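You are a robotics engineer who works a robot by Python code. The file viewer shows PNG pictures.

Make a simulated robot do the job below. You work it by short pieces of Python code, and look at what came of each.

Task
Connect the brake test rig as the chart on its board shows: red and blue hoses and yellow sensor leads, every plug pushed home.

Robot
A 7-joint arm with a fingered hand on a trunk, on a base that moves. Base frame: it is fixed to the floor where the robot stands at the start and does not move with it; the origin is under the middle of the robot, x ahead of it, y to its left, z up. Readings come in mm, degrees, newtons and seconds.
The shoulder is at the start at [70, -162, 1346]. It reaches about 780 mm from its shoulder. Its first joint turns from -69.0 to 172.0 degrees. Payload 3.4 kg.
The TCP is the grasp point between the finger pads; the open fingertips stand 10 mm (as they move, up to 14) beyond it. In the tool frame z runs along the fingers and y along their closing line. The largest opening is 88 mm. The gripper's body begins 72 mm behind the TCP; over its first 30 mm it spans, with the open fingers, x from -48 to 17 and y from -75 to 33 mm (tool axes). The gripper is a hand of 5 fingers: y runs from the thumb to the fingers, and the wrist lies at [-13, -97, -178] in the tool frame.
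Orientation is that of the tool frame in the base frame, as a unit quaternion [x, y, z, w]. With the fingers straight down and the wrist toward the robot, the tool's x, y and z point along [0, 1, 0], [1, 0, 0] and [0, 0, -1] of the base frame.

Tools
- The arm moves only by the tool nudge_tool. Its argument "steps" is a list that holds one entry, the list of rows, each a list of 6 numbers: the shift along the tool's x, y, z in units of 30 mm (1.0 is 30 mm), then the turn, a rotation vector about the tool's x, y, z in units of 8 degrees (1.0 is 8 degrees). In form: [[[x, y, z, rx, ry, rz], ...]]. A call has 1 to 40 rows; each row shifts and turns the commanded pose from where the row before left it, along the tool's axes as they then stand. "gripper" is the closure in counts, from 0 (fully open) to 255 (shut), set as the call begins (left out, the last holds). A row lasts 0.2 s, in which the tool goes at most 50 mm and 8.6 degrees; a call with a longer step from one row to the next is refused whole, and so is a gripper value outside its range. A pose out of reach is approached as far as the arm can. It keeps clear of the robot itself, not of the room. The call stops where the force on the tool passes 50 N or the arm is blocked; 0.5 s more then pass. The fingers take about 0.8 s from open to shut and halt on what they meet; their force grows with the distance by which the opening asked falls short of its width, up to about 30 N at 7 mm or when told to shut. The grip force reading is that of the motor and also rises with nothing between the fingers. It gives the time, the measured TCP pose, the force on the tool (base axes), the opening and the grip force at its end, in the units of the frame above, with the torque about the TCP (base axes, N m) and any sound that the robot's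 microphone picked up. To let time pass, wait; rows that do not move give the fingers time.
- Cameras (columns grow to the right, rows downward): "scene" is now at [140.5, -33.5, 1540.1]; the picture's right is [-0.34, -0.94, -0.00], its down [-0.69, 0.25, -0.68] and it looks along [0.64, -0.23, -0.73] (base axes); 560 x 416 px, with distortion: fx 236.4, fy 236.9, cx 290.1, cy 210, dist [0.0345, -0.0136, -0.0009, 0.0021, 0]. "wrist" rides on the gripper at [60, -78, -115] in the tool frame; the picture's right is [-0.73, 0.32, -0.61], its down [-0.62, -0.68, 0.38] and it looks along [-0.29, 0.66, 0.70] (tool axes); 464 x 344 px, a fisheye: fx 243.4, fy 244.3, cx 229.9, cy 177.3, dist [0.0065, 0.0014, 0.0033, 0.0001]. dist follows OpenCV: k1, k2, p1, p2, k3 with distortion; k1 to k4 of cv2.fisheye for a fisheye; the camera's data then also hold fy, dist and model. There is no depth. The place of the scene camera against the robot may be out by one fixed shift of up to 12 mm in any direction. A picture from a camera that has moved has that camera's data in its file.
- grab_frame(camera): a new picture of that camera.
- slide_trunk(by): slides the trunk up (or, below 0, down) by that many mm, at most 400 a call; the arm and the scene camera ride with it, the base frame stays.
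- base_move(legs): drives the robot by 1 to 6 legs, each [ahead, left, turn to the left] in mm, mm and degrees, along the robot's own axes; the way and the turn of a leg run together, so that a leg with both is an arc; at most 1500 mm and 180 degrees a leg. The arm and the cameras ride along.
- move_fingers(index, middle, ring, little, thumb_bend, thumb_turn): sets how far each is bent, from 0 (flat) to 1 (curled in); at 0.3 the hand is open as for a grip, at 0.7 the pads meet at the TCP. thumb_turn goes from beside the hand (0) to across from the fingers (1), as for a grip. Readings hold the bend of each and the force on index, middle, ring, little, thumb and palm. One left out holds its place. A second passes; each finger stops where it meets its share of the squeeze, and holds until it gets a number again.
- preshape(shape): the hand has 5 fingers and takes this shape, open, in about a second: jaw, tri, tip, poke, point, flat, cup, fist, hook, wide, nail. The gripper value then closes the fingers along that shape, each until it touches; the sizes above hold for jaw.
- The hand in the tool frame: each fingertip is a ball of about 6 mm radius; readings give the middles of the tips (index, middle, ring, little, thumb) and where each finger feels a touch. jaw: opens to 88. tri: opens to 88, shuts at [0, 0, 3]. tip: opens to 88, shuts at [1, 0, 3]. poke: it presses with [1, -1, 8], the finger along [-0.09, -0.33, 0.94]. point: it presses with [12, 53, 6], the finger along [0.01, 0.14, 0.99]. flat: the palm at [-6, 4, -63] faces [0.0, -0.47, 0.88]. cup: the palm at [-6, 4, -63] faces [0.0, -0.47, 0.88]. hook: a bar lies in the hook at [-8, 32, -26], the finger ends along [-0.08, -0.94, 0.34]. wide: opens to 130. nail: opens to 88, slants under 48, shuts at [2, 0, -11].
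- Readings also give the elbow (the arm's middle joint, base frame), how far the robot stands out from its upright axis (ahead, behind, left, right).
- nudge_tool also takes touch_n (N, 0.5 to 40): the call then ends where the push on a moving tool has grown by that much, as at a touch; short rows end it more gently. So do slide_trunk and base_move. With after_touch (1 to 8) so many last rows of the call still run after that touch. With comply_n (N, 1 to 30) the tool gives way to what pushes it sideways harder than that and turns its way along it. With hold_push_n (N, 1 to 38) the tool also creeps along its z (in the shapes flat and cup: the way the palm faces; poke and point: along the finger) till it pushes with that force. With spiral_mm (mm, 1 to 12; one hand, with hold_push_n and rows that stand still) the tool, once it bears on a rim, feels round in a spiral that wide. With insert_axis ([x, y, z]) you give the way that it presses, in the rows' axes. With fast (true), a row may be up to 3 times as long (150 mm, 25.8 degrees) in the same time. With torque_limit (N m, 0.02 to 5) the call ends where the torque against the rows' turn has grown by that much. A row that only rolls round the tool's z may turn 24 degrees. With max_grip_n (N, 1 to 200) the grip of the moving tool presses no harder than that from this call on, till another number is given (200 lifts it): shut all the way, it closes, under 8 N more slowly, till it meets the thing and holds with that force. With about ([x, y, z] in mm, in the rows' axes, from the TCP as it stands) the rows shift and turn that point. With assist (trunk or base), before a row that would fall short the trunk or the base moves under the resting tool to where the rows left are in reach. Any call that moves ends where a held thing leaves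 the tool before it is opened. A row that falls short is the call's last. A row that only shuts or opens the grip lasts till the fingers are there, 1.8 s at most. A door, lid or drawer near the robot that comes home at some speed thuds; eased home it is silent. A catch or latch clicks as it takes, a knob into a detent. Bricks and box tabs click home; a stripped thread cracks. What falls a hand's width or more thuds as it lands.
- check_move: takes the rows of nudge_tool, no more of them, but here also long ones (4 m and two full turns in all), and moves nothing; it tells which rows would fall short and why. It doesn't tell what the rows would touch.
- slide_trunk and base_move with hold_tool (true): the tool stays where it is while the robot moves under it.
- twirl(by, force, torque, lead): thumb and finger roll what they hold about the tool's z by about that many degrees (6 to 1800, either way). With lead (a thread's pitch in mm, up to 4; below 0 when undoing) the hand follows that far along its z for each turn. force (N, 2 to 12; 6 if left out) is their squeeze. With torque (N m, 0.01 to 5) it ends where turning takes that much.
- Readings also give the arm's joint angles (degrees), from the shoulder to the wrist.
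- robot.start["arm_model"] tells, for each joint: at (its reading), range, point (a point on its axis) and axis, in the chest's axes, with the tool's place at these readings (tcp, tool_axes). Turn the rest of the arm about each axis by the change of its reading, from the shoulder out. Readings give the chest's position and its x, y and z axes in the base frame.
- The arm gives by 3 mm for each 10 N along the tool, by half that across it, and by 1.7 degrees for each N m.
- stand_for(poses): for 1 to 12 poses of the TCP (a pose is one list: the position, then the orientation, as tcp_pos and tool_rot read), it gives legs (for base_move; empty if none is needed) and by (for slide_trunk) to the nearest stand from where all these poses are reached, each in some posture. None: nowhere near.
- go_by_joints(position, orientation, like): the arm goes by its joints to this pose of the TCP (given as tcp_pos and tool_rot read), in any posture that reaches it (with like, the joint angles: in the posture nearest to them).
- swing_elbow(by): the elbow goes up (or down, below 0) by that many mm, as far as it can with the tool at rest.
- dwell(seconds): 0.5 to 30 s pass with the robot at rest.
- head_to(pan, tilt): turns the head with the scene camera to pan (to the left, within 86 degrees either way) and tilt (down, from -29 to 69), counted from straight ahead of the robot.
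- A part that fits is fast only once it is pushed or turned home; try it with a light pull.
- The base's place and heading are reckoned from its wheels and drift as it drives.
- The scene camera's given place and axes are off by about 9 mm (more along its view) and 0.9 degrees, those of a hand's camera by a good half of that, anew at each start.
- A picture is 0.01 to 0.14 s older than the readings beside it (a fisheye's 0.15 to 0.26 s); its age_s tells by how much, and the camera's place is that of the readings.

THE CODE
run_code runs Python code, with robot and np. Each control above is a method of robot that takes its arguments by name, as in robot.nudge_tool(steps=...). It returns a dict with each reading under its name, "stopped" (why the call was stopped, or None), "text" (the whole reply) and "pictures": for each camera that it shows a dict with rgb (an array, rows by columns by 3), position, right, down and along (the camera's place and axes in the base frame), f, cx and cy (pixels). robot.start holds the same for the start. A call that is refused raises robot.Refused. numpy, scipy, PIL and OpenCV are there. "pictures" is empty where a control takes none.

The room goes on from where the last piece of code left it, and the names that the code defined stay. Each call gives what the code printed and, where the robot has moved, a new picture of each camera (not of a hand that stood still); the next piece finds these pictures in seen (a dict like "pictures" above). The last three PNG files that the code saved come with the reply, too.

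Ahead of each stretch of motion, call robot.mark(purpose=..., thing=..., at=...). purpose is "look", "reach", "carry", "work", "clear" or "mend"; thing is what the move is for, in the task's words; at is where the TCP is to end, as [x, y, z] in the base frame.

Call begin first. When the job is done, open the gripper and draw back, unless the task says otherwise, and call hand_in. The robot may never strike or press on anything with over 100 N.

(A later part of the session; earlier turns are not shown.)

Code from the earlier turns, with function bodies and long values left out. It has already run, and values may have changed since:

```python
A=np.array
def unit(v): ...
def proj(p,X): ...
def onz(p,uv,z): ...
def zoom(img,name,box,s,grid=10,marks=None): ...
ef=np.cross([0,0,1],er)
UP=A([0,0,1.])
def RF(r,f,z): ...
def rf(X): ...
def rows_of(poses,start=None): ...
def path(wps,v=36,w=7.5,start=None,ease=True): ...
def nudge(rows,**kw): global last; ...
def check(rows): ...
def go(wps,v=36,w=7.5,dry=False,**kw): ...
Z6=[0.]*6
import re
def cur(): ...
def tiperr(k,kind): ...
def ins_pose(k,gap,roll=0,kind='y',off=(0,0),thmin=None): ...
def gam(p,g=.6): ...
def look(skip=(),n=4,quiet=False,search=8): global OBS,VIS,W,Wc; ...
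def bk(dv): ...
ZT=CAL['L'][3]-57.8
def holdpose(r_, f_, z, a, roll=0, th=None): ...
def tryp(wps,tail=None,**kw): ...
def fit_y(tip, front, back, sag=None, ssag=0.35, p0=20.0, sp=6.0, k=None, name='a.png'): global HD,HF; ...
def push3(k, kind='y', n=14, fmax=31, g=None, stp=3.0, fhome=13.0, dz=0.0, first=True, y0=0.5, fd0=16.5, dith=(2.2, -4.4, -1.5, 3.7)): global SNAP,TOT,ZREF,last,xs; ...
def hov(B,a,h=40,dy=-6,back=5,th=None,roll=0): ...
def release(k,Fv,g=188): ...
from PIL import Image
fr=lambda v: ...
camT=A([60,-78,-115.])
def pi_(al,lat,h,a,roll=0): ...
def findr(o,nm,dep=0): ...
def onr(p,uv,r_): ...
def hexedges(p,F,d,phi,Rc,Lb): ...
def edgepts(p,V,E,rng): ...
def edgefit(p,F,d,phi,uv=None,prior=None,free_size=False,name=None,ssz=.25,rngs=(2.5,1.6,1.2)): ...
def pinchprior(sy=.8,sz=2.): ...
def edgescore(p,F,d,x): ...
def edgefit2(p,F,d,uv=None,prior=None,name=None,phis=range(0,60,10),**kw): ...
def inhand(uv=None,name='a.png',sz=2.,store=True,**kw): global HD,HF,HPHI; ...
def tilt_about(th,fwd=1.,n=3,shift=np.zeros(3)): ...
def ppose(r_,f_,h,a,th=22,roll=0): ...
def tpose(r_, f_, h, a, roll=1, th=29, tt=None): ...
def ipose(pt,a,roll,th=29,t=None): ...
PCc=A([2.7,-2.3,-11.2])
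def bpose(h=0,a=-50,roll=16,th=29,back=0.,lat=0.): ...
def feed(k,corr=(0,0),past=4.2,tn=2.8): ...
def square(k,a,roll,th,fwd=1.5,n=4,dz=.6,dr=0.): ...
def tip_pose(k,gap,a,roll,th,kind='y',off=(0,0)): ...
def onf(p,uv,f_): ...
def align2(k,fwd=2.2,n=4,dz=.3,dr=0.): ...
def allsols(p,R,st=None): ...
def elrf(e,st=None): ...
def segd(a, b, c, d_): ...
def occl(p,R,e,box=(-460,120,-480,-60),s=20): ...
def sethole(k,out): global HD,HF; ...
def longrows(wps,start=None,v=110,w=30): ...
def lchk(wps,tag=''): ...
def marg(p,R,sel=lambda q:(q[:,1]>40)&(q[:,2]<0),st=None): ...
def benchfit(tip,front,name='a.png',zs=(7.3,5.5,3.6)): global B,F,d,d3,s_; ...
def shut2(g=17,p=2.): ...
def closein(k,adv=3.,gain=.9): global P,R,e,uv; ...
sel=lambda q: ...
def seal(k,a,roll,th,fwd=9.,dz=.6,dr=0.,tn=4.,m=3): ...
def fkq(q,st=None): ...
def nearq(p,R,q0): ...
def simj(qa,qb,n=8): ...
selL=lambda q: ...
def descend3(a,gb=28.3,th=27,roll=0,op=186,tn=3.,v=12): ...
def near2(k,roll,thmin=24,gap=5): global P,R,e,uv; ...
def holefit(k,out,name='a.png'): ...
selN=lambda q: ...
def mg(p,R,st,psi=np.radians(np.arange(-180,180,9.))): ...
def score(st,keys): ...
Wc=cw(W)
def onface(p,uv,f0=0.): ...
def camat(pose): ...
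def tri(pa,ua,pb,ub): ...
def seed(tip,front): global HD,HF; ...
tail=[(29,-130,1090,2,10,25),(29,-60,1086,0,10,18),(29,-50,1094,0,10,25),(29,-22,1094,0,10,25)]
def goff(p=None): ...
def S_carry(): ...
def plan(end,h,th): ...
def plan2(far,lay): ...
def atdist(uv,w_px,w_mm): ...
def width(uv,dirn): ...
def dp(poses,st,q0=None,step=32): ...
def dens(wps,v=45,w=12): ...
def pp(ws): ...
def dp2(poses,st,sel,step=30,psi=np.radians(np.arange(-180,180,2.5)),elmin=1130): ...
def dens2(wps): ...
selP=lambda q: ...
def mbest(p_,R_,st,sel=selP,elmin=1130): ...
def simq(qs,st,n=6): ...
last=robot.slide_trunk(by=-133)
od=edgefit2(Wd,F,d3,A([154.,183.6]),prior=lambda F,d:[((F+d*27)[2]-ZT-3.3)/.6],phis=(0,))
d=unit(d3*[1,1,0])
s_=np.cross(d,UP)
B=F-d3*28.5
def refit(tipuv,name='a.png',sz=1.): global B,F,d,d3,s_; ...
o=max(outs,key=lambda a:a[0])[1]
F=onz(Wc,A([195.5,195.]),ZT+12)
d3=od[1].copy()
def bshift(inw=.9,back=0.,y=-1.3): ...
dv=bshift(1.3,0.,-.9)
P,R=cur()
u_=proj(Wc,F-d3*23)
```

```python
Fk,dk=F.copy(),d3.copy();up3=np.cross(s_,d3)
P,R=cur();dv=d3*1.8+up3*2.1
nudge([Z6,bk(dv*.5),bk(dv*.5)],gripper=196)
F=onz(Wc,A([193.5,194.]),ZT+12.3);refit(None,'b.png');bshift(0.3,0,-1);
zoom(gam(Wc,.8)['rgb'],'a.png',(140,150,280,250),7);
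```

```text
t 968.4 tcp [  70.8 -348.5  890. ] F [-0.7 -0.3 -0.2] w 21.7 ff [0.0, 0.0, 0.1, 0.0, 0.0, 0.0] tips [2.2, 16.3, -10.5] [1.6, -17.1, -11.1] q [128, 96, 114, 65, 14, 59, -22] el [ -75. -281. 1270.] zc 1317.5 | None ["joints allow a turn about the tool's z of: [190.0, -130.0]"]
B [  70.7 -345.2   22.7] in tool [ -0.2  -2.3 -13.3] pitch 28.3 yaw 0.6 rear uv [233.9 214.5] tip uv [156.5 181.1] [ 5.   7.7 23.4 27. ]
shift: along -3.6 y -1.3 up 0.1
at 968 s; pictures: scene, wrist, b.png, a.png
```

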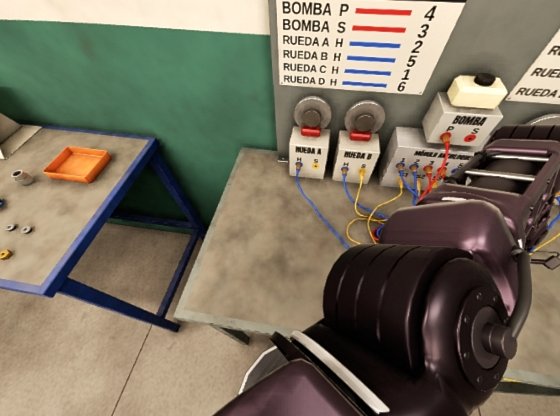

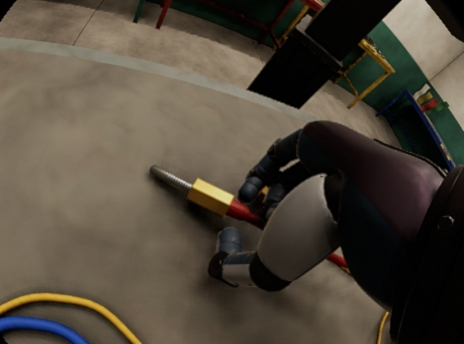

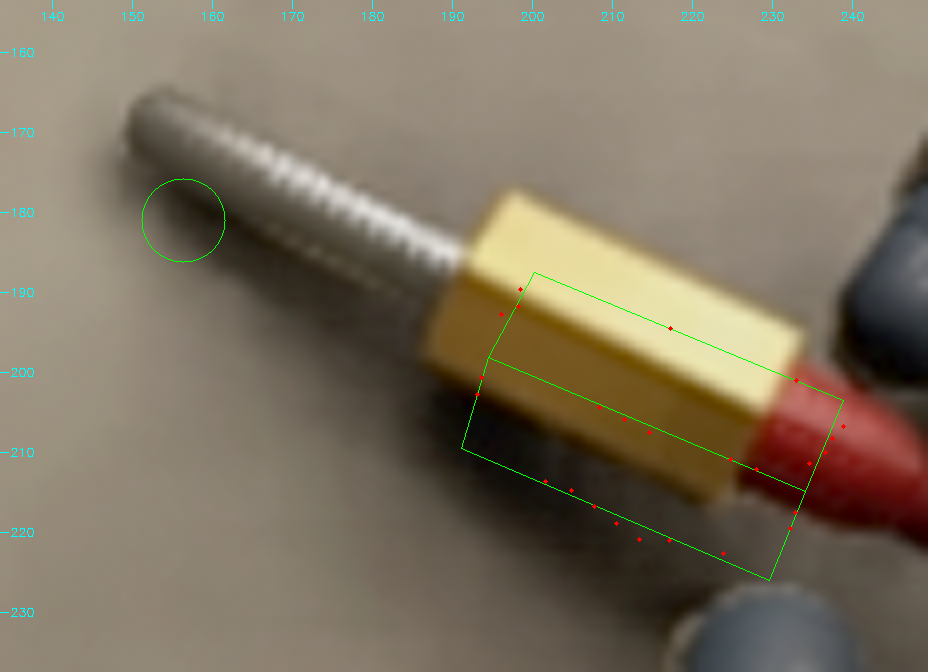

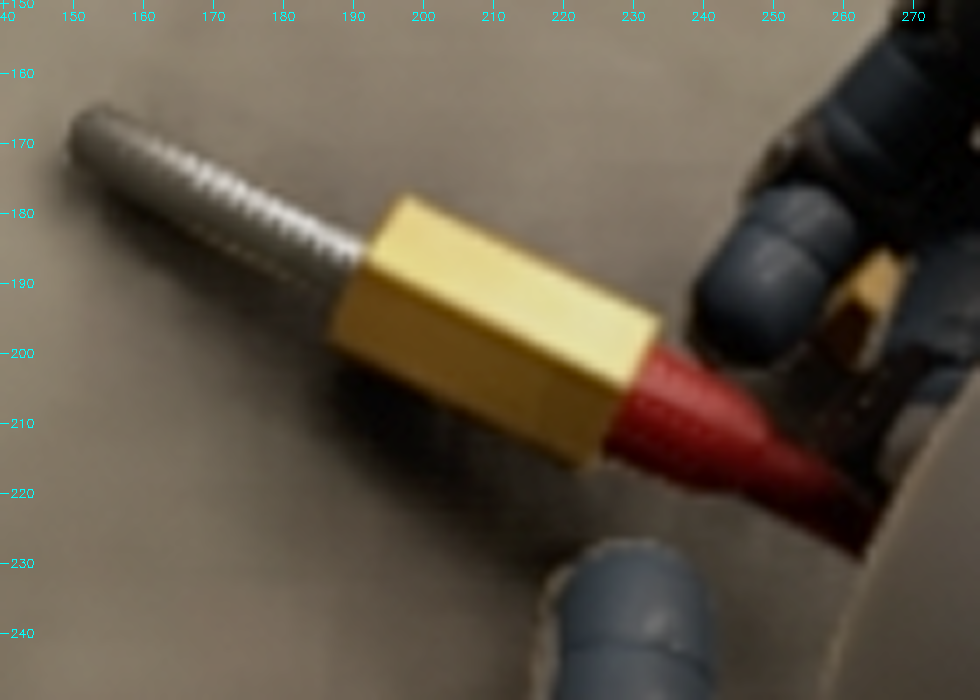

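```python
F=onz(Wc,A([192.3,188.8]),ZT+12.3);d3=dk.copy();refit((154.,169.6),'b.png');bshift(0.3,0,-1);print(proj(Wc,F))
```

```text
B [  72.9 -350.5   21.7] in tool [  4.2   1.1 -11.5] pitch 26.5 yaw 2.6 rear uv [228.4 205.8] tip uv [154.2 169.7] [ 1.2  7.5 23.4 27. ]
shift: along 1.2 y 2.1 up 0.7
[192.8 188.8]
at 968 s; pictures: b.png
```

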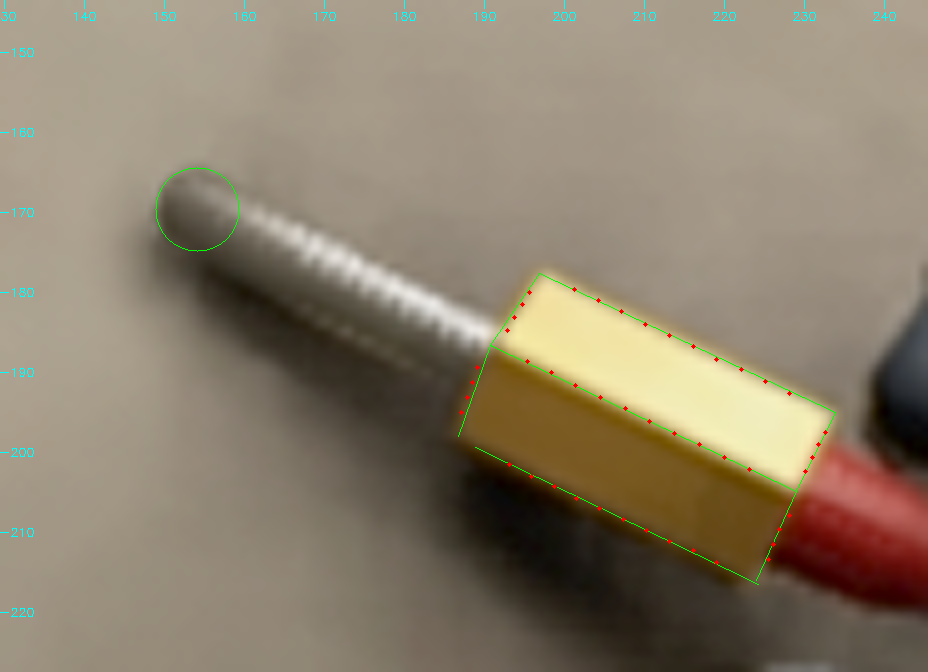

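```python
dv=bshift(0.2,-.3,-.8);P,R=cur();nudge(rows_of([(P+dv,R)]))
refit(None,'b.png');bshift(0.2,-.3,-.8);
zoom(gam(Wc,.8)['rgb'],'a.png',(140,150,280,250),7);
```

```text
shift: along 1.5 y 1.9 up 0.8
t 968.9 tcp [  72.9 -349.5  890.4] F [-0.8  0.3  1. ] w 21.7 ff [0.0, 0.1, 0.0, 0.0, 0.0, 0.1] tips [2.2, 16.3, -10.5] [1.6, -17.1, -11.1] q [128, 96, 114, 65, 14, 59, -22] el [ -75. -282. 1270.] zc 1317.5 | None ["joints allow a turn about the tool's z of: [190.0, -130.0]"]
B [  72.5 -351.    21.1] in tool [  3.1   0.4 -11.2] pitch 27.4 yaw 2.7 rear uv [229.1 208.2] tip uv [155.  172.7] [ 1.1  7.5 23.4 27. ]
shift: along 0.6 y 1.2 up 0.0
at 969 s; pictures: scene, wrist, b.png, a.png
```

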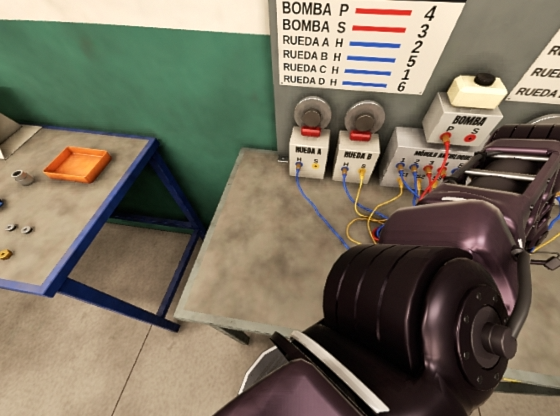

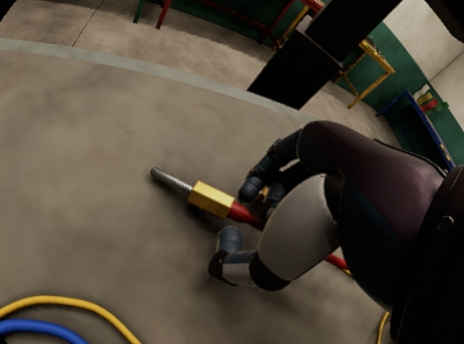

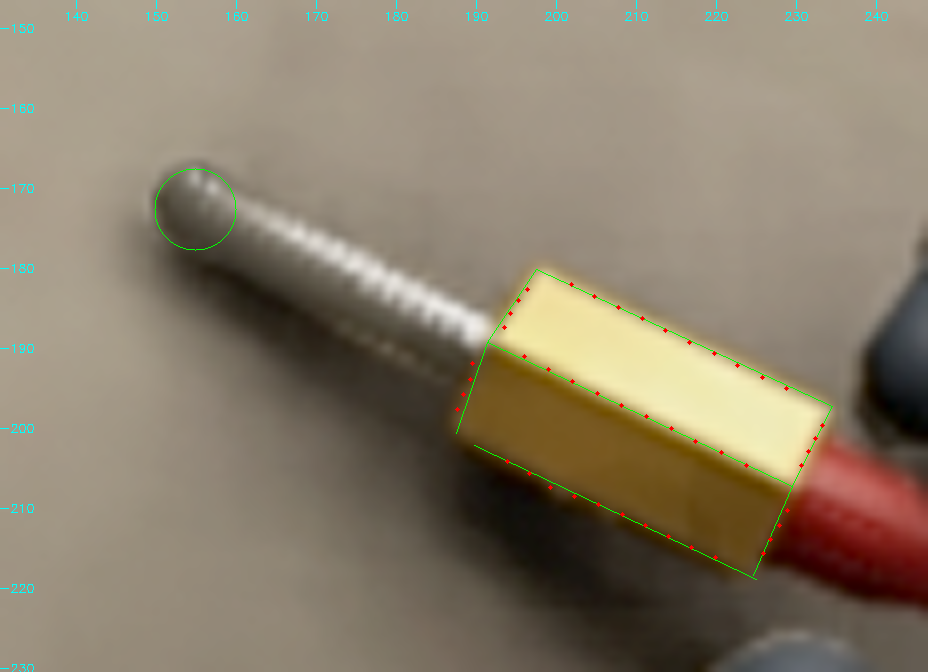

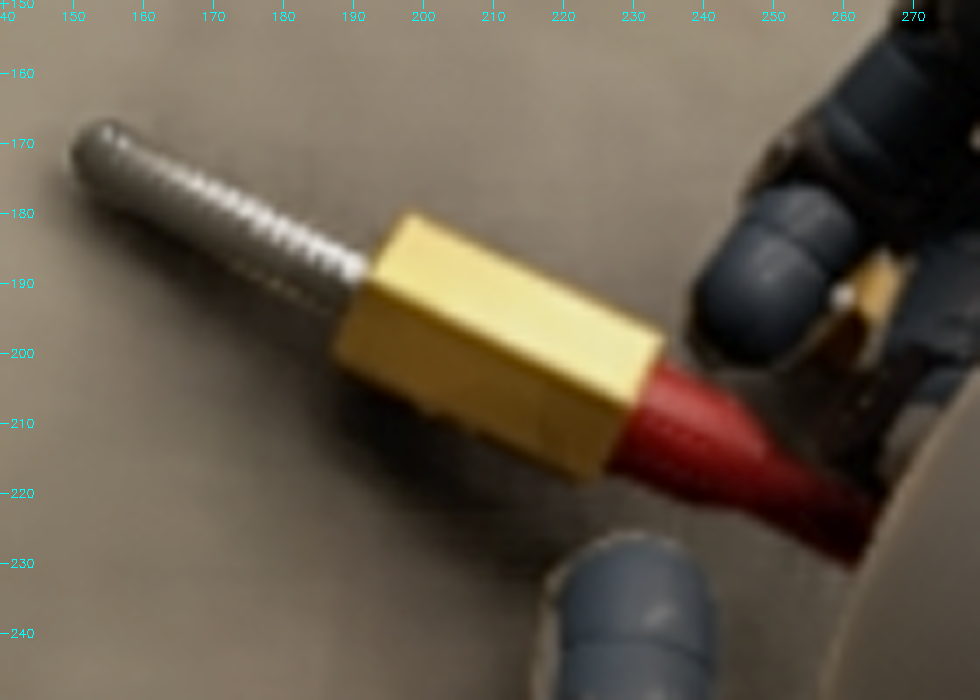

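```python
nudge([Z6]*6,gripper=255,max_grip_n=17);goff(27);print(re.search(r'touch: .*',last['text']).group(0),last['grasp_force'])
look(quiet=True);zoom(gam(Wc,.8)['rgb'],'a.png',(140,150,280,250),7);
```

```text
t 971.1 tcp [  72.9 -349.5  890.4] F [ 0.2 -0.1  0.2] w 3.8 ff [6.3, 0.0, 0.0, 0.1, 6.1, 0.0] tips [3.0, 4.8, -9.6] [2.5, -11.8, -12.7] q [128, 96, 114, 65, 14, 59, -22] el [ -75. -282. 1270.] zc 1317.5 | None ['mean force: [0.21, -0.11, -0.08]', 'touch: [[3.5, 2.1, -7.5], -, -, -, [3.8, -9.1, -7.8]]', "joints allow a turn about the tool's z of: [190.0, -130.0]"]
contact toward palm: index -1.6 thumb -3.8
touch: [[3.5, 2.1, -7.5], -, -, -, [3.8, -9.1, -7.8]] 7.9
at 971 s; pictures: scene, wrist, a.png
```

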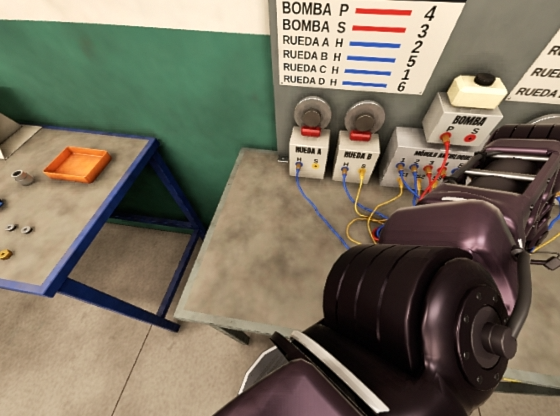

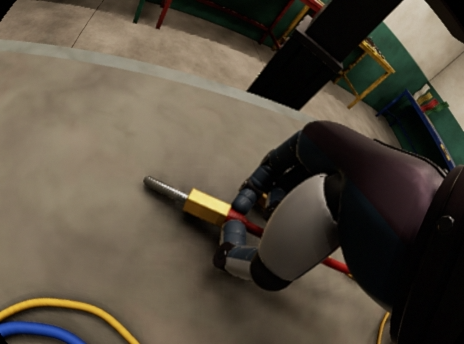

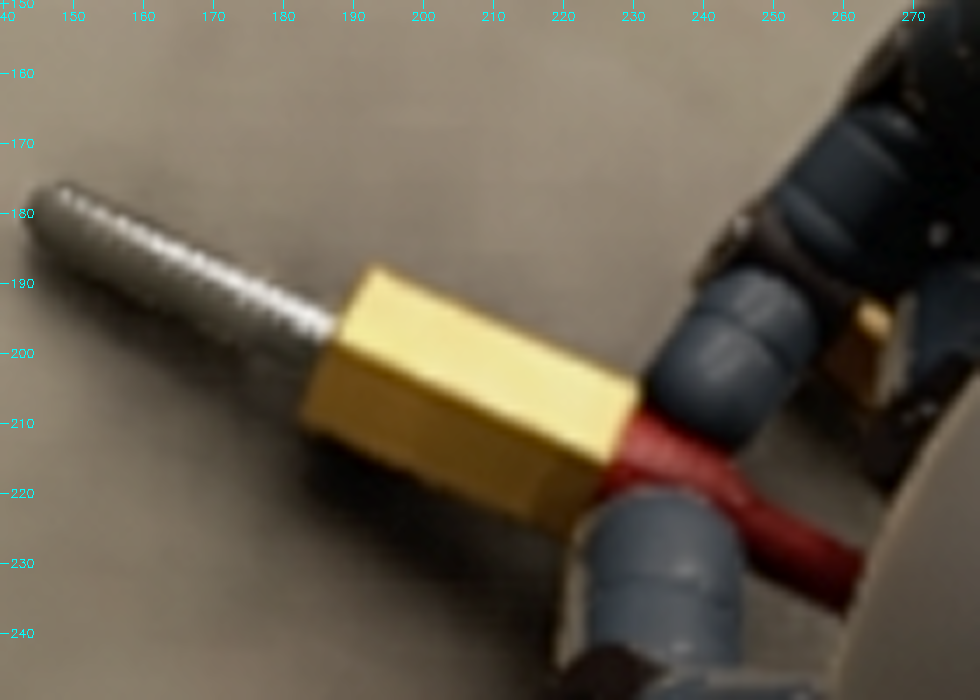

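```python
Fk,dk=F.copy(),d3.copy();up3=np.cross(s_,d3)
P,R=cur();dv=d3*.5-up3*1.7+s_*.4
nudge([Z6,bk(dv*.5),bk(dv*.5)],gripper=198)
look(quiet=True)
zoom(gam(Wc,.8)['rgb'],'a.png',(140,150,280,250),7,marks=[proj(Wc,F+d3*t) for t in (27,0,-23,-28.5)]);
refit(None,'b.png');bshift(1.6,-.3,-.5);print('perp',cur()[0]@up3-(RF(72.9,-349.5,890.4)@up3))
```

```text
t 972.7 tcp [  72.7 -352.1  887.9] F [-0.8  0.1 -0.3] w 20.8 ff [0.0, 0.0, 0.0, 0.1, 0.0, 0.0] tips [2.2, 16.9, -10.2] [1.6, -17.3, -10.9] q [128, 96, 114, 65, 14, 58, -22] el [ -73. -282. 1272.] zc 1317.5 | None ["joints allow a turn about the tool's z of: [190.0, -130.0]"]
B [  76.6 -346.2   25.6] in tool [  3.9  -7.1 -17.4] pitch 32.5 yaw 9.4 rear uv [230.8 214. ] tip uv [158.3 174.6] [-17.3   7.8  23.3  27. ]
shift: along -2.0 y -6.6 up 4.3
perp -1.5524750280756052
at 973 s; pictures: scene, wrist, a.png, b.png
```

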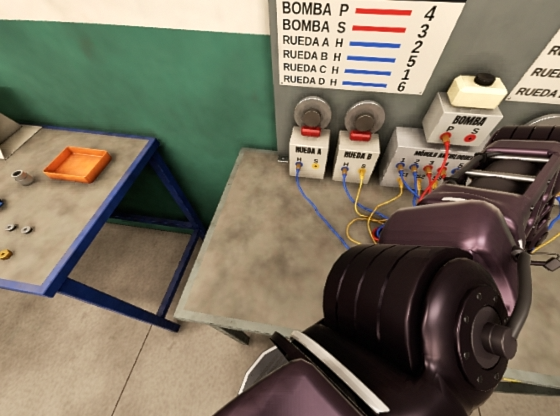

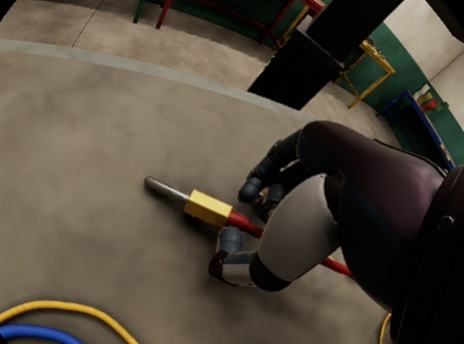

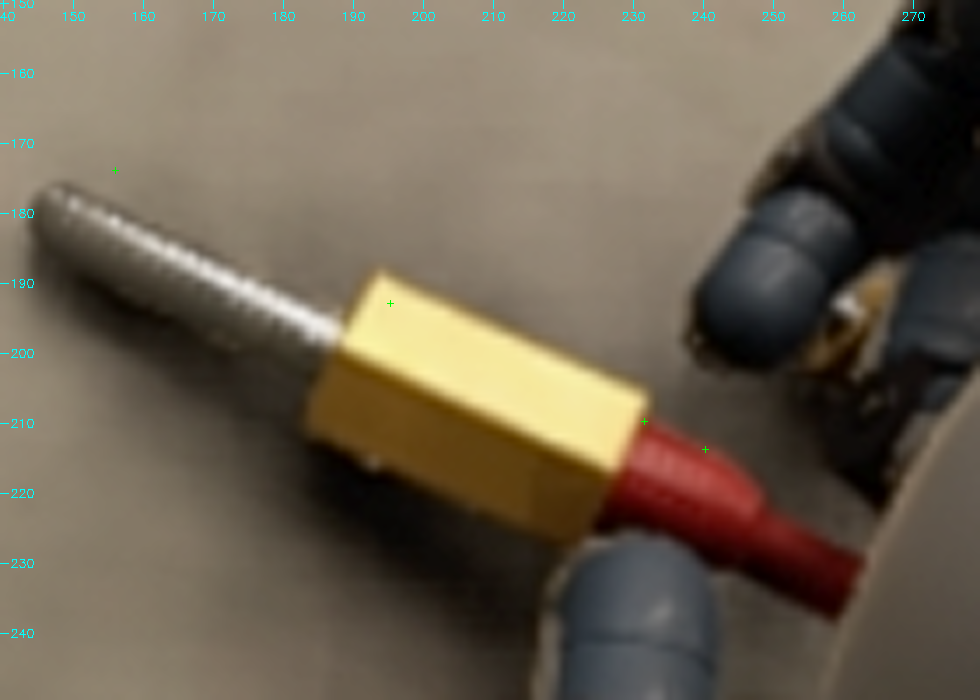

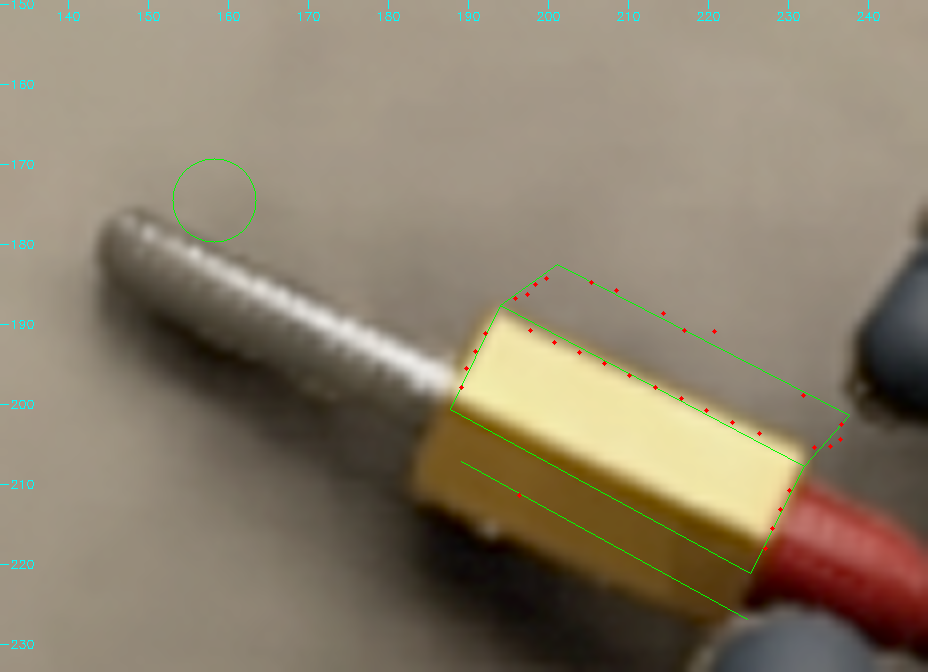

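```python
def refit2(tip,front,name='a.png'):
    global F,d3,d,s_,B
    T=onz(Wc,A(tip,float),ZT+3.4);outs=[]
    for zf in (10,12):
        F_=onz(Wc,A(front,float),ZT+zf)
        o=edgefit2(Wc,F_,unit(T-F_),A(tip,float),prior=lambda F_,d_:[((F_+d_*27)[2]-ZT-3.4)/1.],phis=range(-15,45,15));outs.append((edgescore(Wc,o[0],o[1],o[2]),o))
    o=max(outs,key=lambda a:a[0])[1];Image.fromarray(o[5]).save(name)
    F,d3=o[:2];d=unit(d3*[1,1,0]);s_=np.cross(d,UP);B=F-d3*28.5;P,R=cur();e=R.T@d3
    print('B',rf(B)-[0,0,ZT],'in tool',R.T@(B-P),'pitch %.1f yaw %.1f'%(np.degrees(np.arctan2(e[2],e[0])),np.degrees(np.arcsin(e[1]))),'rear uv',proj(Wc,F-d3*23),o[2][5:],rf(F+d3*27)-[0,0,ZT])
refit2((148.7,181.),(189,200.5));bshift(1.6,-.3,-.5);
```

```text
B [  76.8 -345.7   21.6] in tool [  3.2  -7.5 -13.4] pitch 27.5 yaw 1.8 rear uv [226.7 217.9] [-1.2  7.7 23.4 27. ] [ 120.7 -374.8    4.2]
shift: along -0.3 y -7.0 up 0.6
at 973 s; pictures: a.png
```

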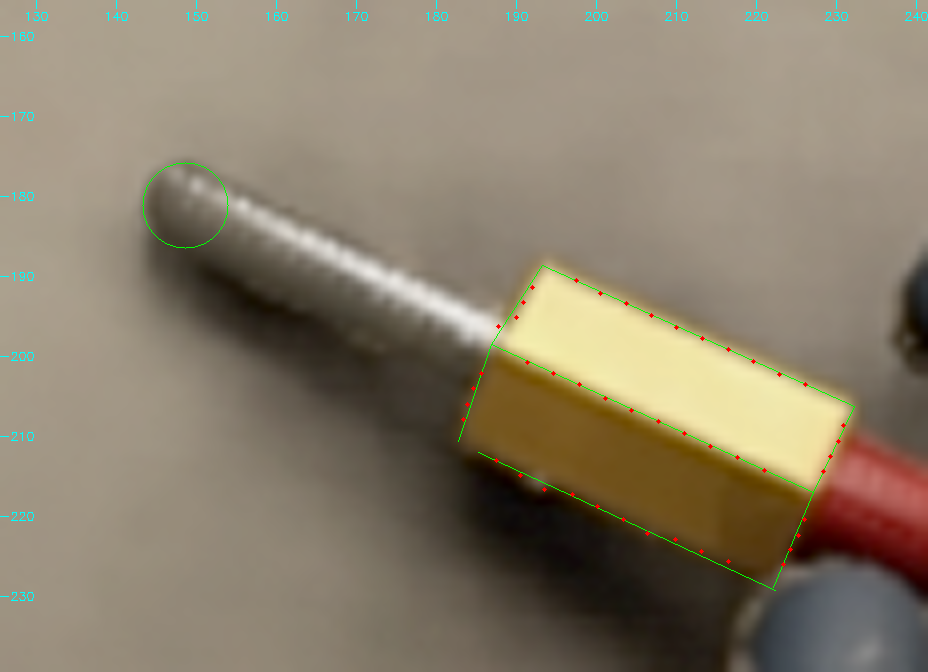

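```python
P,R=cur();dv=-R[:,1]*5.6+d3*.2
nudge([bk(dv*.5),bk(dv*.5)])
look(quiet=True)
zoom(gam(Wc,.8)['rgb'],'a.png',(140,150,280,250),7,marks=[proj(Wc,F+d3*t) for t in (27,0,-23,-28.5)]);
refit(None,'b.png');bshift(1.6,-.3,-.5);print('perp',cur()[0]@up3-(RF(72.9,-349.5,890.4)@up3))
```

```text
t 973.5 tcp [  75.3 -347.3  888.1] F [-0.4  0.4  0. ] w 20.8 ff [0.1, 0.0, 0.1, 0.1, 0.1, 0.1] tips [2.2, 16.9, -10.2] [1.6, -17.3, -10.9] q [129, 97, 114, 63, 13, 60, -21] el [ -73. -287. 1270.] zc 1317.5 | None ["joints allow a turn about the tool's z of: [190.0, -130.0]"]
B [  76.6 -346.2   22. ] in tool [  2.2  -2.6 -14. ] pitch 27.9 yaw 2.0 rear uv [231.5 211.8] tip uv [154.7 176.4] [-0.6  7.7 23.4 27. ]
shift: along -1.5 y -2.1 up 0.6
perp -1.2471480181028483
at 974 s; pictures: scene, wrist, a.png, b.png
```

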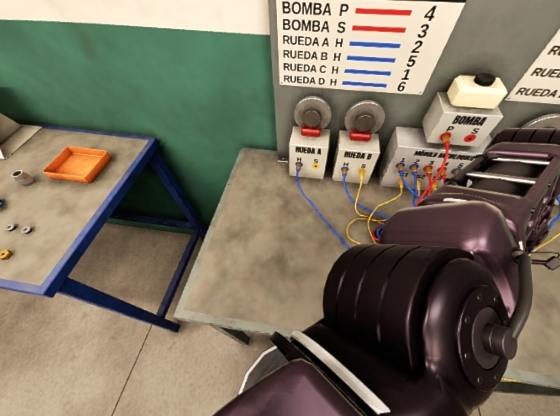

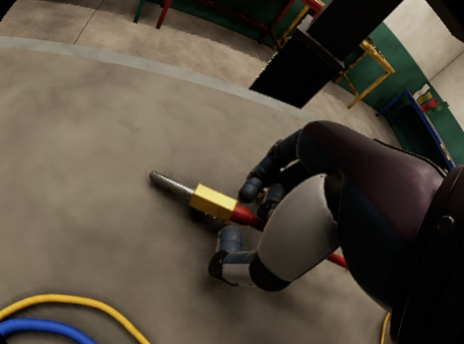

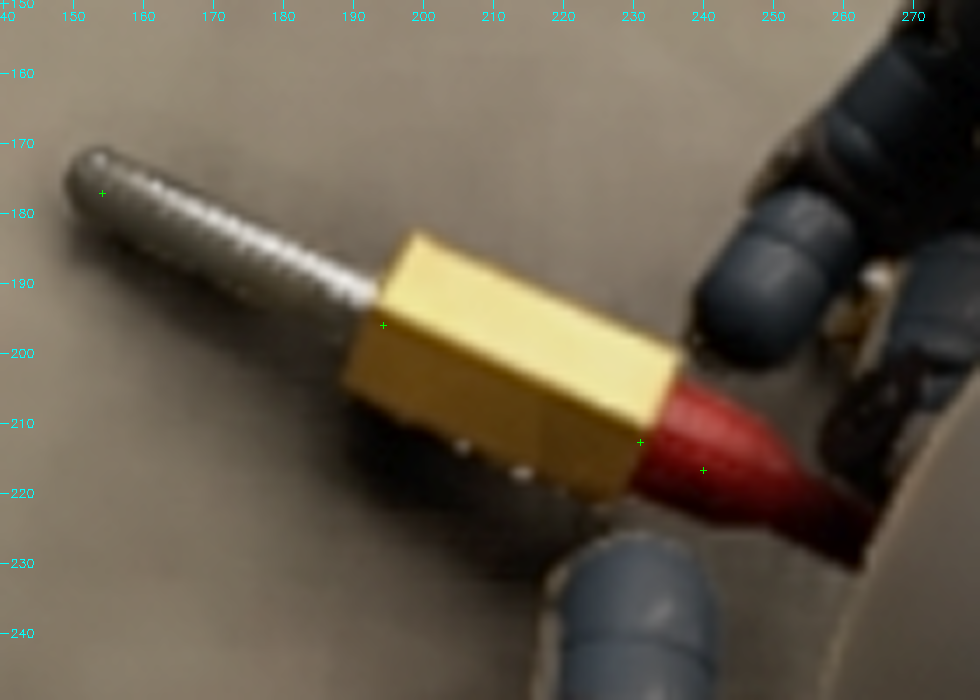

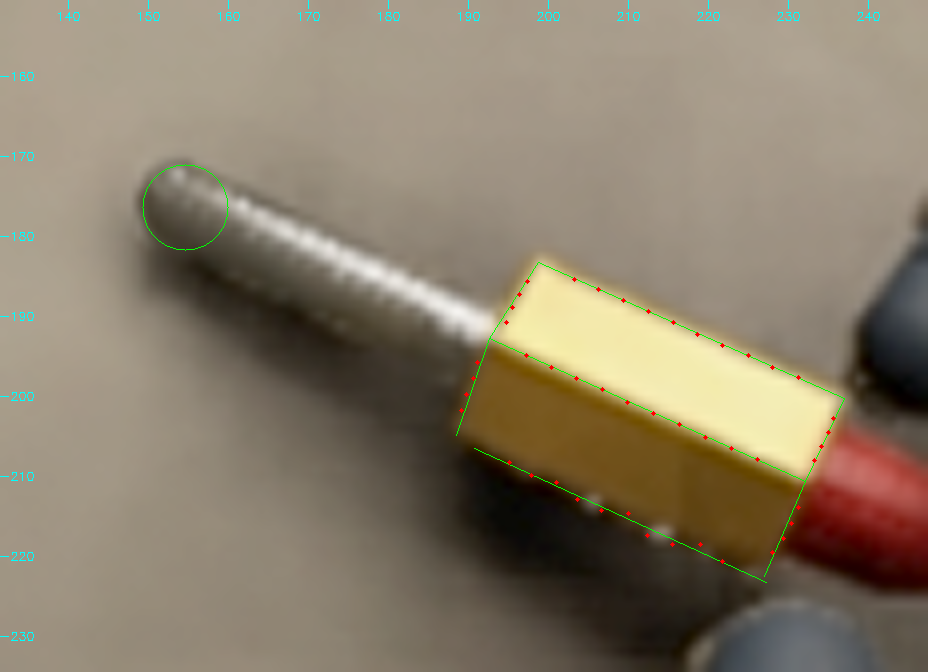

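```python
P,R=cur();dv=-R[:,1]*1.3-d3*.9+up3*.1
nudge([bk(dv)])
refit(None,'b.png');bshift(1.6,-.3,-.5);print('perp',cur()[0]@up3-(RF(72.9,-349.5,890.4)@up3))
u_=proj(Wc,F-d3*23)
if 228.8<u_[0]<231.3 and 205<u_[1]<211:
    nudge([Z6]*6,gripper=255,max_grip_n=17);goff(27);print(re.search(r'touch: .*',last['text']).group(0),last['grasp_force'])
    look(quiet=True);zoom(gam(Wc,.8)['rgb'],'a.png',(140,150,280,250),7)
```

```text
t 974.2 tcp [  76.3 -346.7  888. ] F [ 0.6 -0.3  0. ] w 20.8 ff [0.0, 0.0, 0.1, 0.1, 0.0, 0.0] tips [2.2, 16.9, -10.2] [1.6, -17.3, -10.9] q [129, 97, 114, 63, 13, 60, -21] el [ -73. -287. 1270.] zc 1317.5 | None ["joints allow a turn about the tool's z of: [190.0, -130.0]"]
B [  77.4 -346.4   21.2] in tool [  3.3  -1.2 -13.6] pitch 27.6 yaw 1.1 rear uv [230.4 209. ] tip uv [153.4 174.5] [ 0.7  7.6 23.4 27. ]
shift: along -0.3 y -0.7 up 0.9
perp -1.952295037484987
t 976.8 tcp [  75.9 -346.6  888.1] F [0.2 1.1 0.3] w 3.3 ff [10.8, 0.0, 0.0, 0.0, 10.7, 0.0] tips [3.1, 6.7, -10.2] [1.7, -11.0, -12.0] q [129, 97, 114, 63, 13, 60, -21] el [ -73. -287. 1270.] zc 1317.5 | None ['mean force: [-0.02, 0.01, 0.07]', 'touch: [[3.6, 3.0, -9.1], -, -, -, [3.2, -7.6, -10.3]]', "joints allow a turn about the tool's z of: [190.0, -130.0]"]
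contact toward palm: index -0.8 thumb -0.8
touch: [[3.6, 3.0, -9.1], -, -, -, [3.2, -7.6, -10.3]] 12.5
at 977 s; pictures: scene, wrist, b.png, a.png
```

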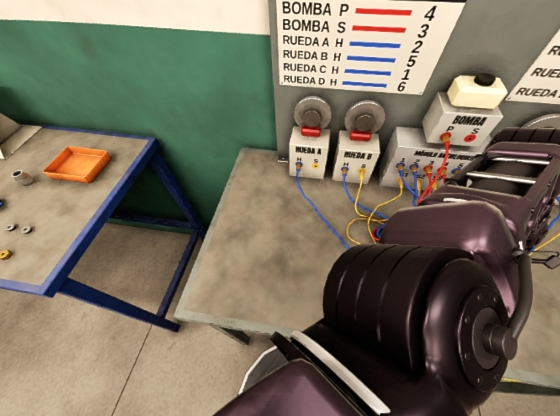

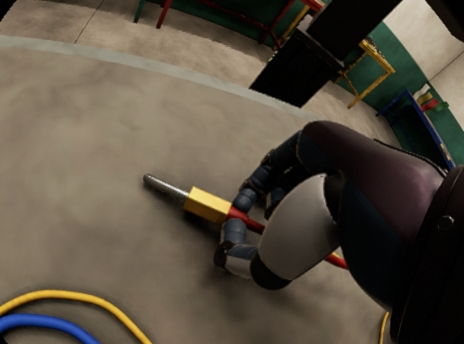

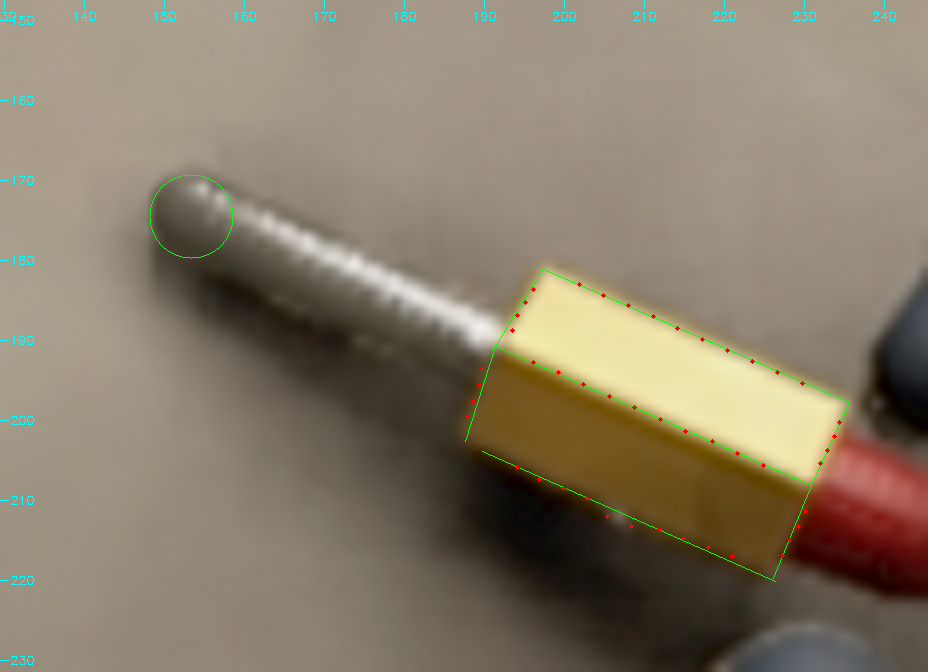

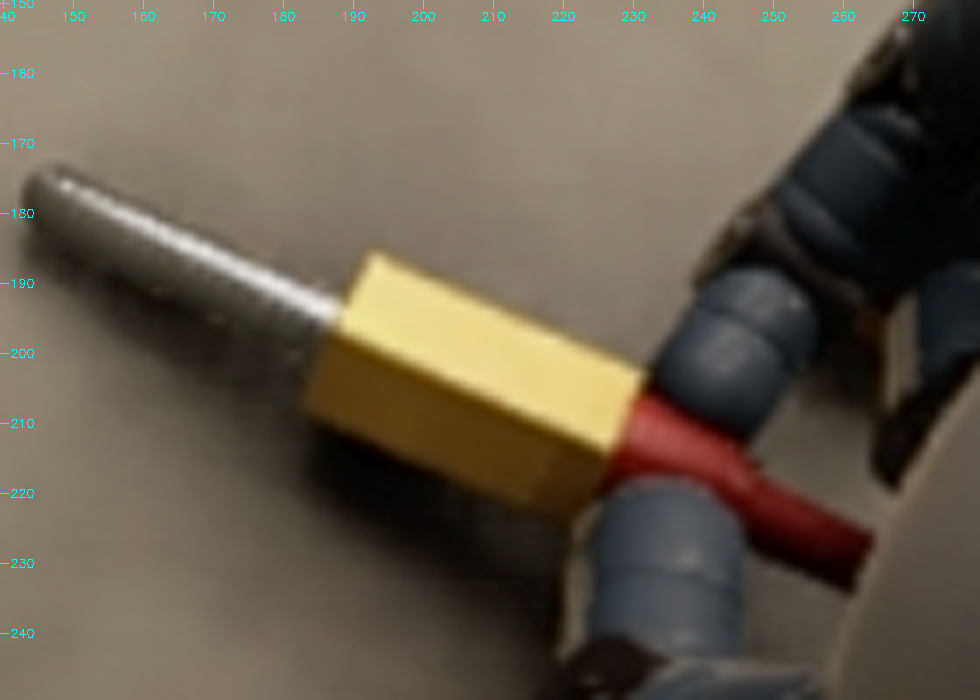

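```python
k='S';P,R=cur()
seed(A([147.8,178.]),A([189.,198.5]));inhand((147.8,178.),sz=1.)
cw_=[holdpose(76,-340,935,-113,0,18),holdpose(82,-305,968,-90,3,27),holdpose(82,-262,1002,-64,8,32),holdpose(72,-218,1036,-41,10,35),holdpose(52,-165,1068,-18,10,35)]
tl=[holdpose(*t) for t in tail]
print(lchk(cw_+tl,'all'))
rows=rows_of(path(cw_+tl[:2],v=30,w=6));print(len(rows),check(rows)[:400])
```

```text
seed [24.3 -1.9 29.  -0.9] [-0.2  0.6  0.3 -1.2 -0.5 -0.9]
F [29.3 -4.4  1. ] pitch 24.1 yaw -0.8 pinch-fingers [-0.1 -1.8  0.1] back 29.6 tip [57.6 -4.8 13.7] size [60.3  7.8 23.4 27. ] sd [0.4 0.6 0.6 0.9] med 0.11 uv [147.5 178.3]
all 9 every row is in reach
True
26 every row is in reach
fingertips at the last pose, as now bent (base frame): [[822.0, -291.0, 1085.0], [803.0, -281.0, 1120.0], [789.0, -273.0, 1122.0], [779.0, -269.0, 1123.0], [826.0, -275.0, 1090.0]]
at 977 s; pictures: scene, wrist, a.png
```

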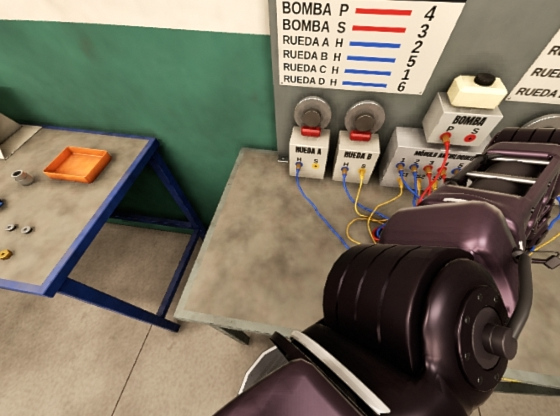

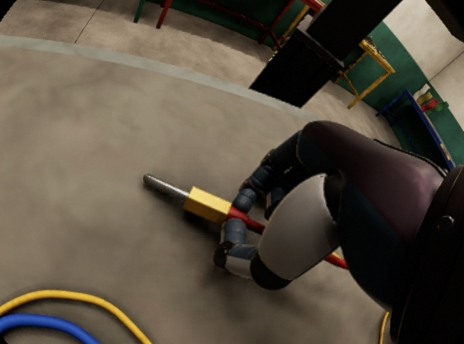

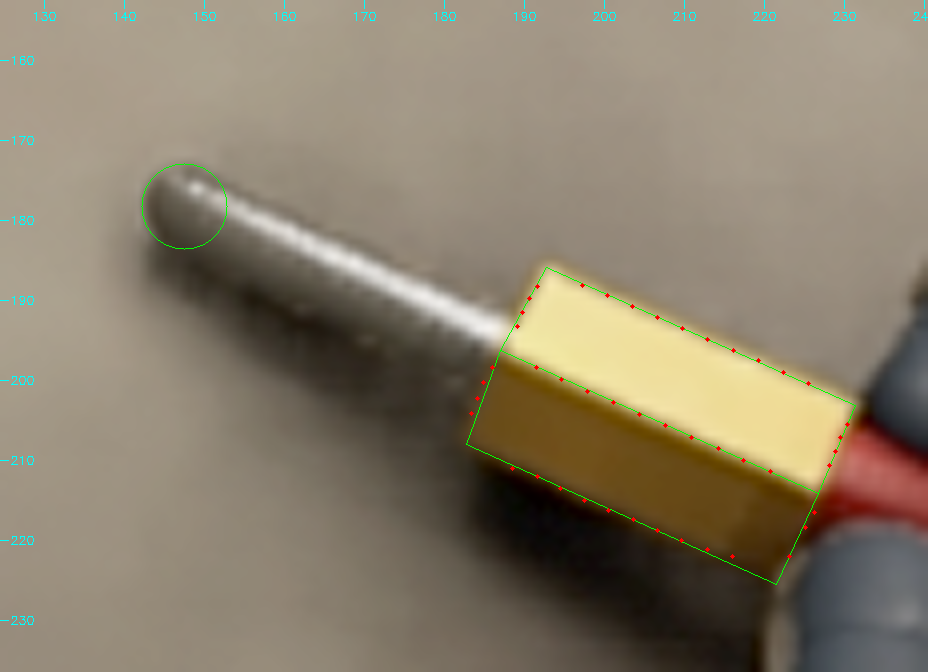

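```python
robot.mark(purpose='carry',thing='red hose plug to BOMBA S',at=tl[1][0].tolist())
go(cw_[:3],v=22,w=5.5);goff(22);print(re.search(r'touch: .*',last['text']).group(0))
look();zoom(gam(Wc,.8)['rgb'],'a.png',(130,140,290,260),6);
print(lchk(cw_[3:]+tl,'rest'))
```

```text
t 980.7 tcp [  83.9 -258.3  992.3] F [-1.   0.8 -0.3] w 1.5 ff [15.1, 0.0, 0.1, 0.0, 15.0, 0.0] tips [3.1, 6.7, -10.2] [1.0, -10.4, -11.0] q [114, 63, 118, 105, -23, 4, -8] el [-210. -212. 1352.] zc 1317.5 | None ['touch: [[3.0, 3.3, -7.4], -, -, -, [2.9, -6.6, -9.4]]', "joints allow a turn about the tool's z of: [140.0, -140.0]"]
contact toward palm: index -2.6 thumb -0.8
touch: [[3.0, 3.3, -7.4], -, -, -, [2.9, -6.6, -9.4]]
vis [  84.6 -258.2  993.1] cam [  49.1 -208.8 1129.7] {} []
rest 6 every row is in reach
True
at 981 s; pictures: scene, wrist, a.png
```

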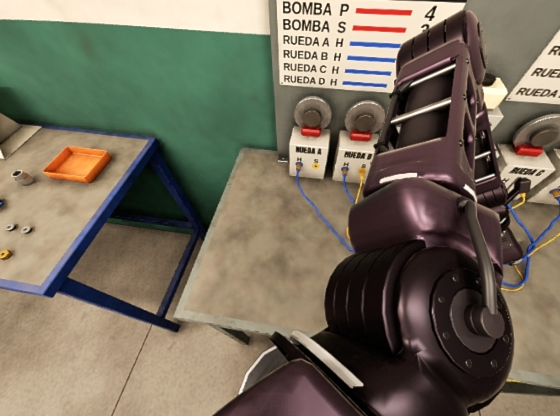

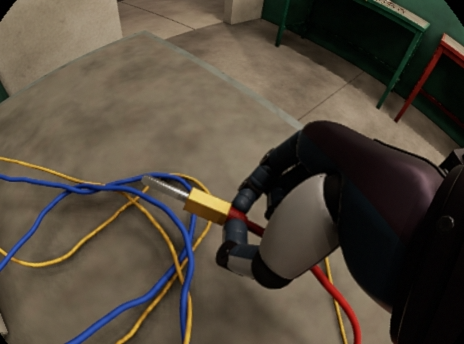

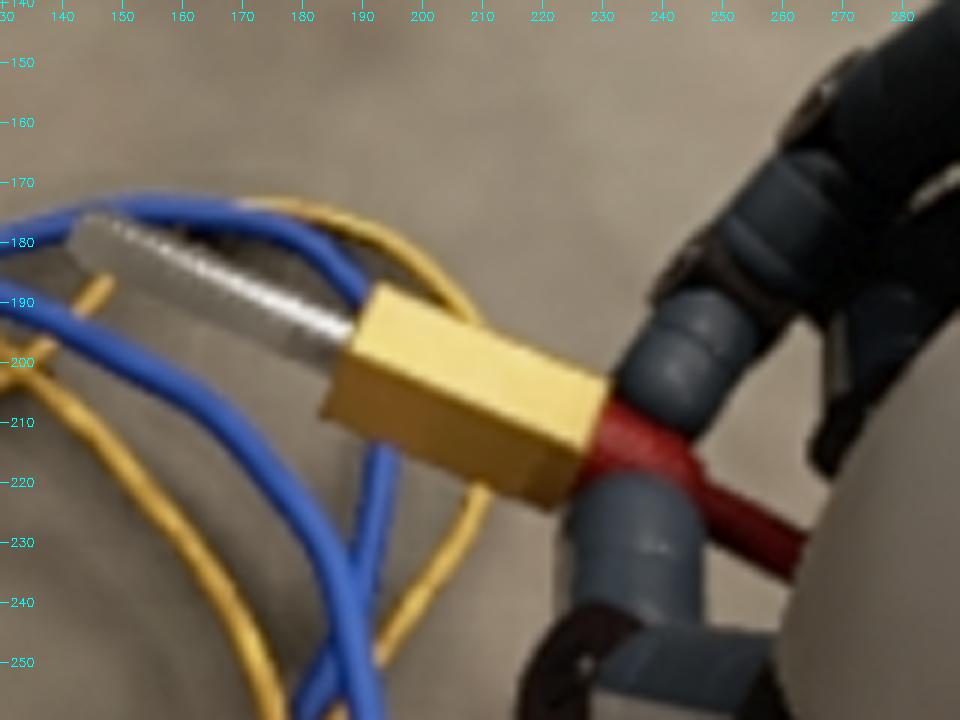

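```python
w_=holdpose(32,-112,1086,1,10,30)
go(cw_[3:]+[w_],v=22,w=5.5);goff(20);print(re.search(r'touch: .*',last['text']).group(0))
look();zoom(gam(Wc,.8)['rgb'],'a.png',(90,100,290,260),5);
print(lchk(tl[1:],'rest'))
```

```text
t 984.0 tcp [  28.2 -106.4 1075.6] F [-0.5 -0.9  0.2] w 1.5 ff [14.7, 0.0, 0.0, 0.0, 14.4, 0.0] tips [3.1, 6.7, -10.2] [1.0, -10.4, -11.0] q [111, 51, 103, 106, -50, -40, -26] el [-266. -211. 1375.] zc 1317.8 | None ['touch: [[2.7, 3.2, -8.0], -, -, -, [1.9, -6.7, -9.6]]', "joints allow a turn about the tool's z of: [10.0, -60.0]"]
contact toward palm: index -2.2 thumb -1.0
touch: [[2.7, 3.2, -8.0], -, -, -, [1.9, -6.7, -9.6]]
vis [  28.6 -107.6 1074.5] cam [ -26.9 -113.3 1213.3] {'S': [-0.0, -0.0]} []
rest 3 every row is in reach
True
at 984 s; pictures: scene, wrist, a.png
```

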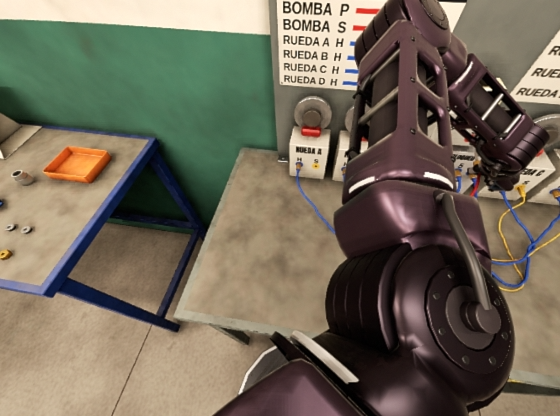

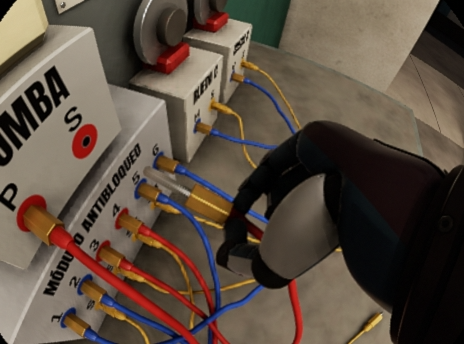

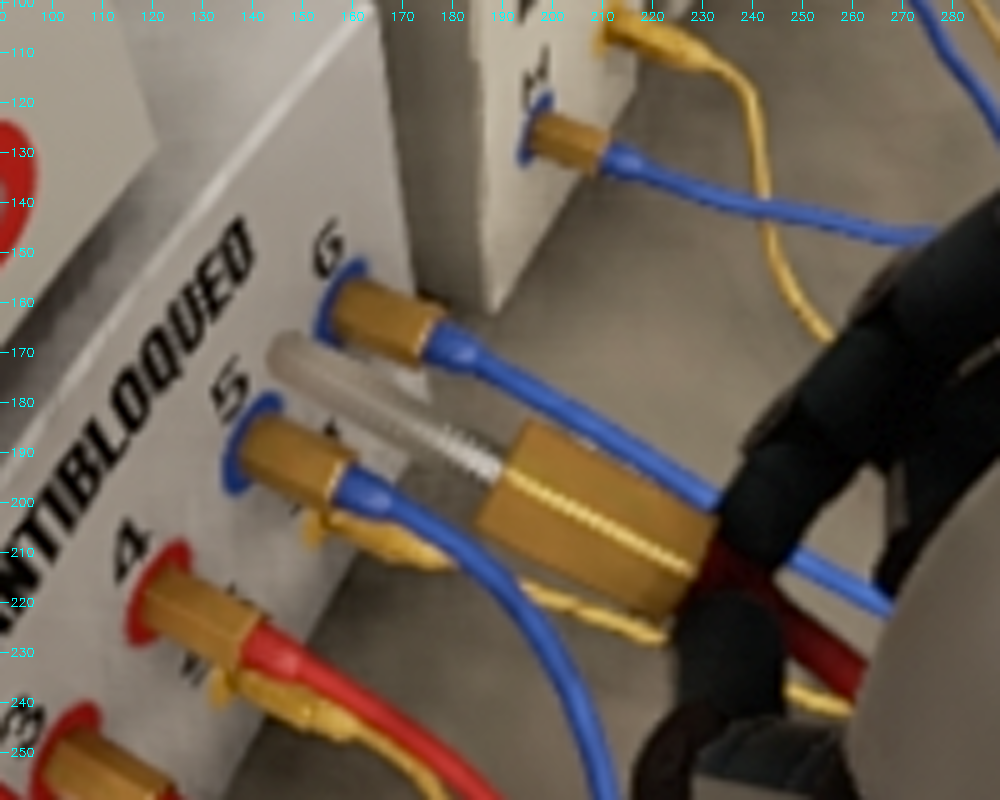

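```python
seed(A([148.,171.2]),A([190.,196.]));inhand((148.,171.2),sz=1.);tiperr(k,'h')
for gap,tm in ((24,25),(9,18),(9,None)):
    w_=ins_pose(k,gap,8,'h',thmin=tm);print(gap,tm,rf(w_[0]),'cam',rf(w_[0]+w_[1]@camT),'th %.1f'%np.degrees(np.arcsin((w_[1].T@ef)[2])),lchk([w_]))
```

```text
seed [15.2 -3.3 29.  -1.1] [-0.4  0.7  0.5 -1.4 -0.5 -1.1]
F [30.3 -4.1 -1.5] pitch 14.0 yaw -2.3 pinch-fingers [-0.5 -1.1  1.9] back 29.7 tip [60.3 -5.3  6. ] size [-6.5  9.  23.2 27. ] sd [0.3 0.7 0.5 1. ] med 0.16 uv [147.9 171.2]
tip-socket [-2.81, -52.54, 4.88] yaw 0.7 pitch 15.7
 1 every row is in reach
24 25 [  29.6  -81.  1074.4] cam [ -30.   -72.1 1213.2] th 25.0 True
 1 every row is in reach
9 18 [  30.5  -68.  1081.4] cam [ -28.7  -43.4 1218.5] th 18.0 True
 1 every row is in reach
9 None [  31.   -68.8 1085.5] cam [ -28.1  -35.2 1220.7] th 14.0 True
at 984 s; pictures: scene, wrist, a.png
```

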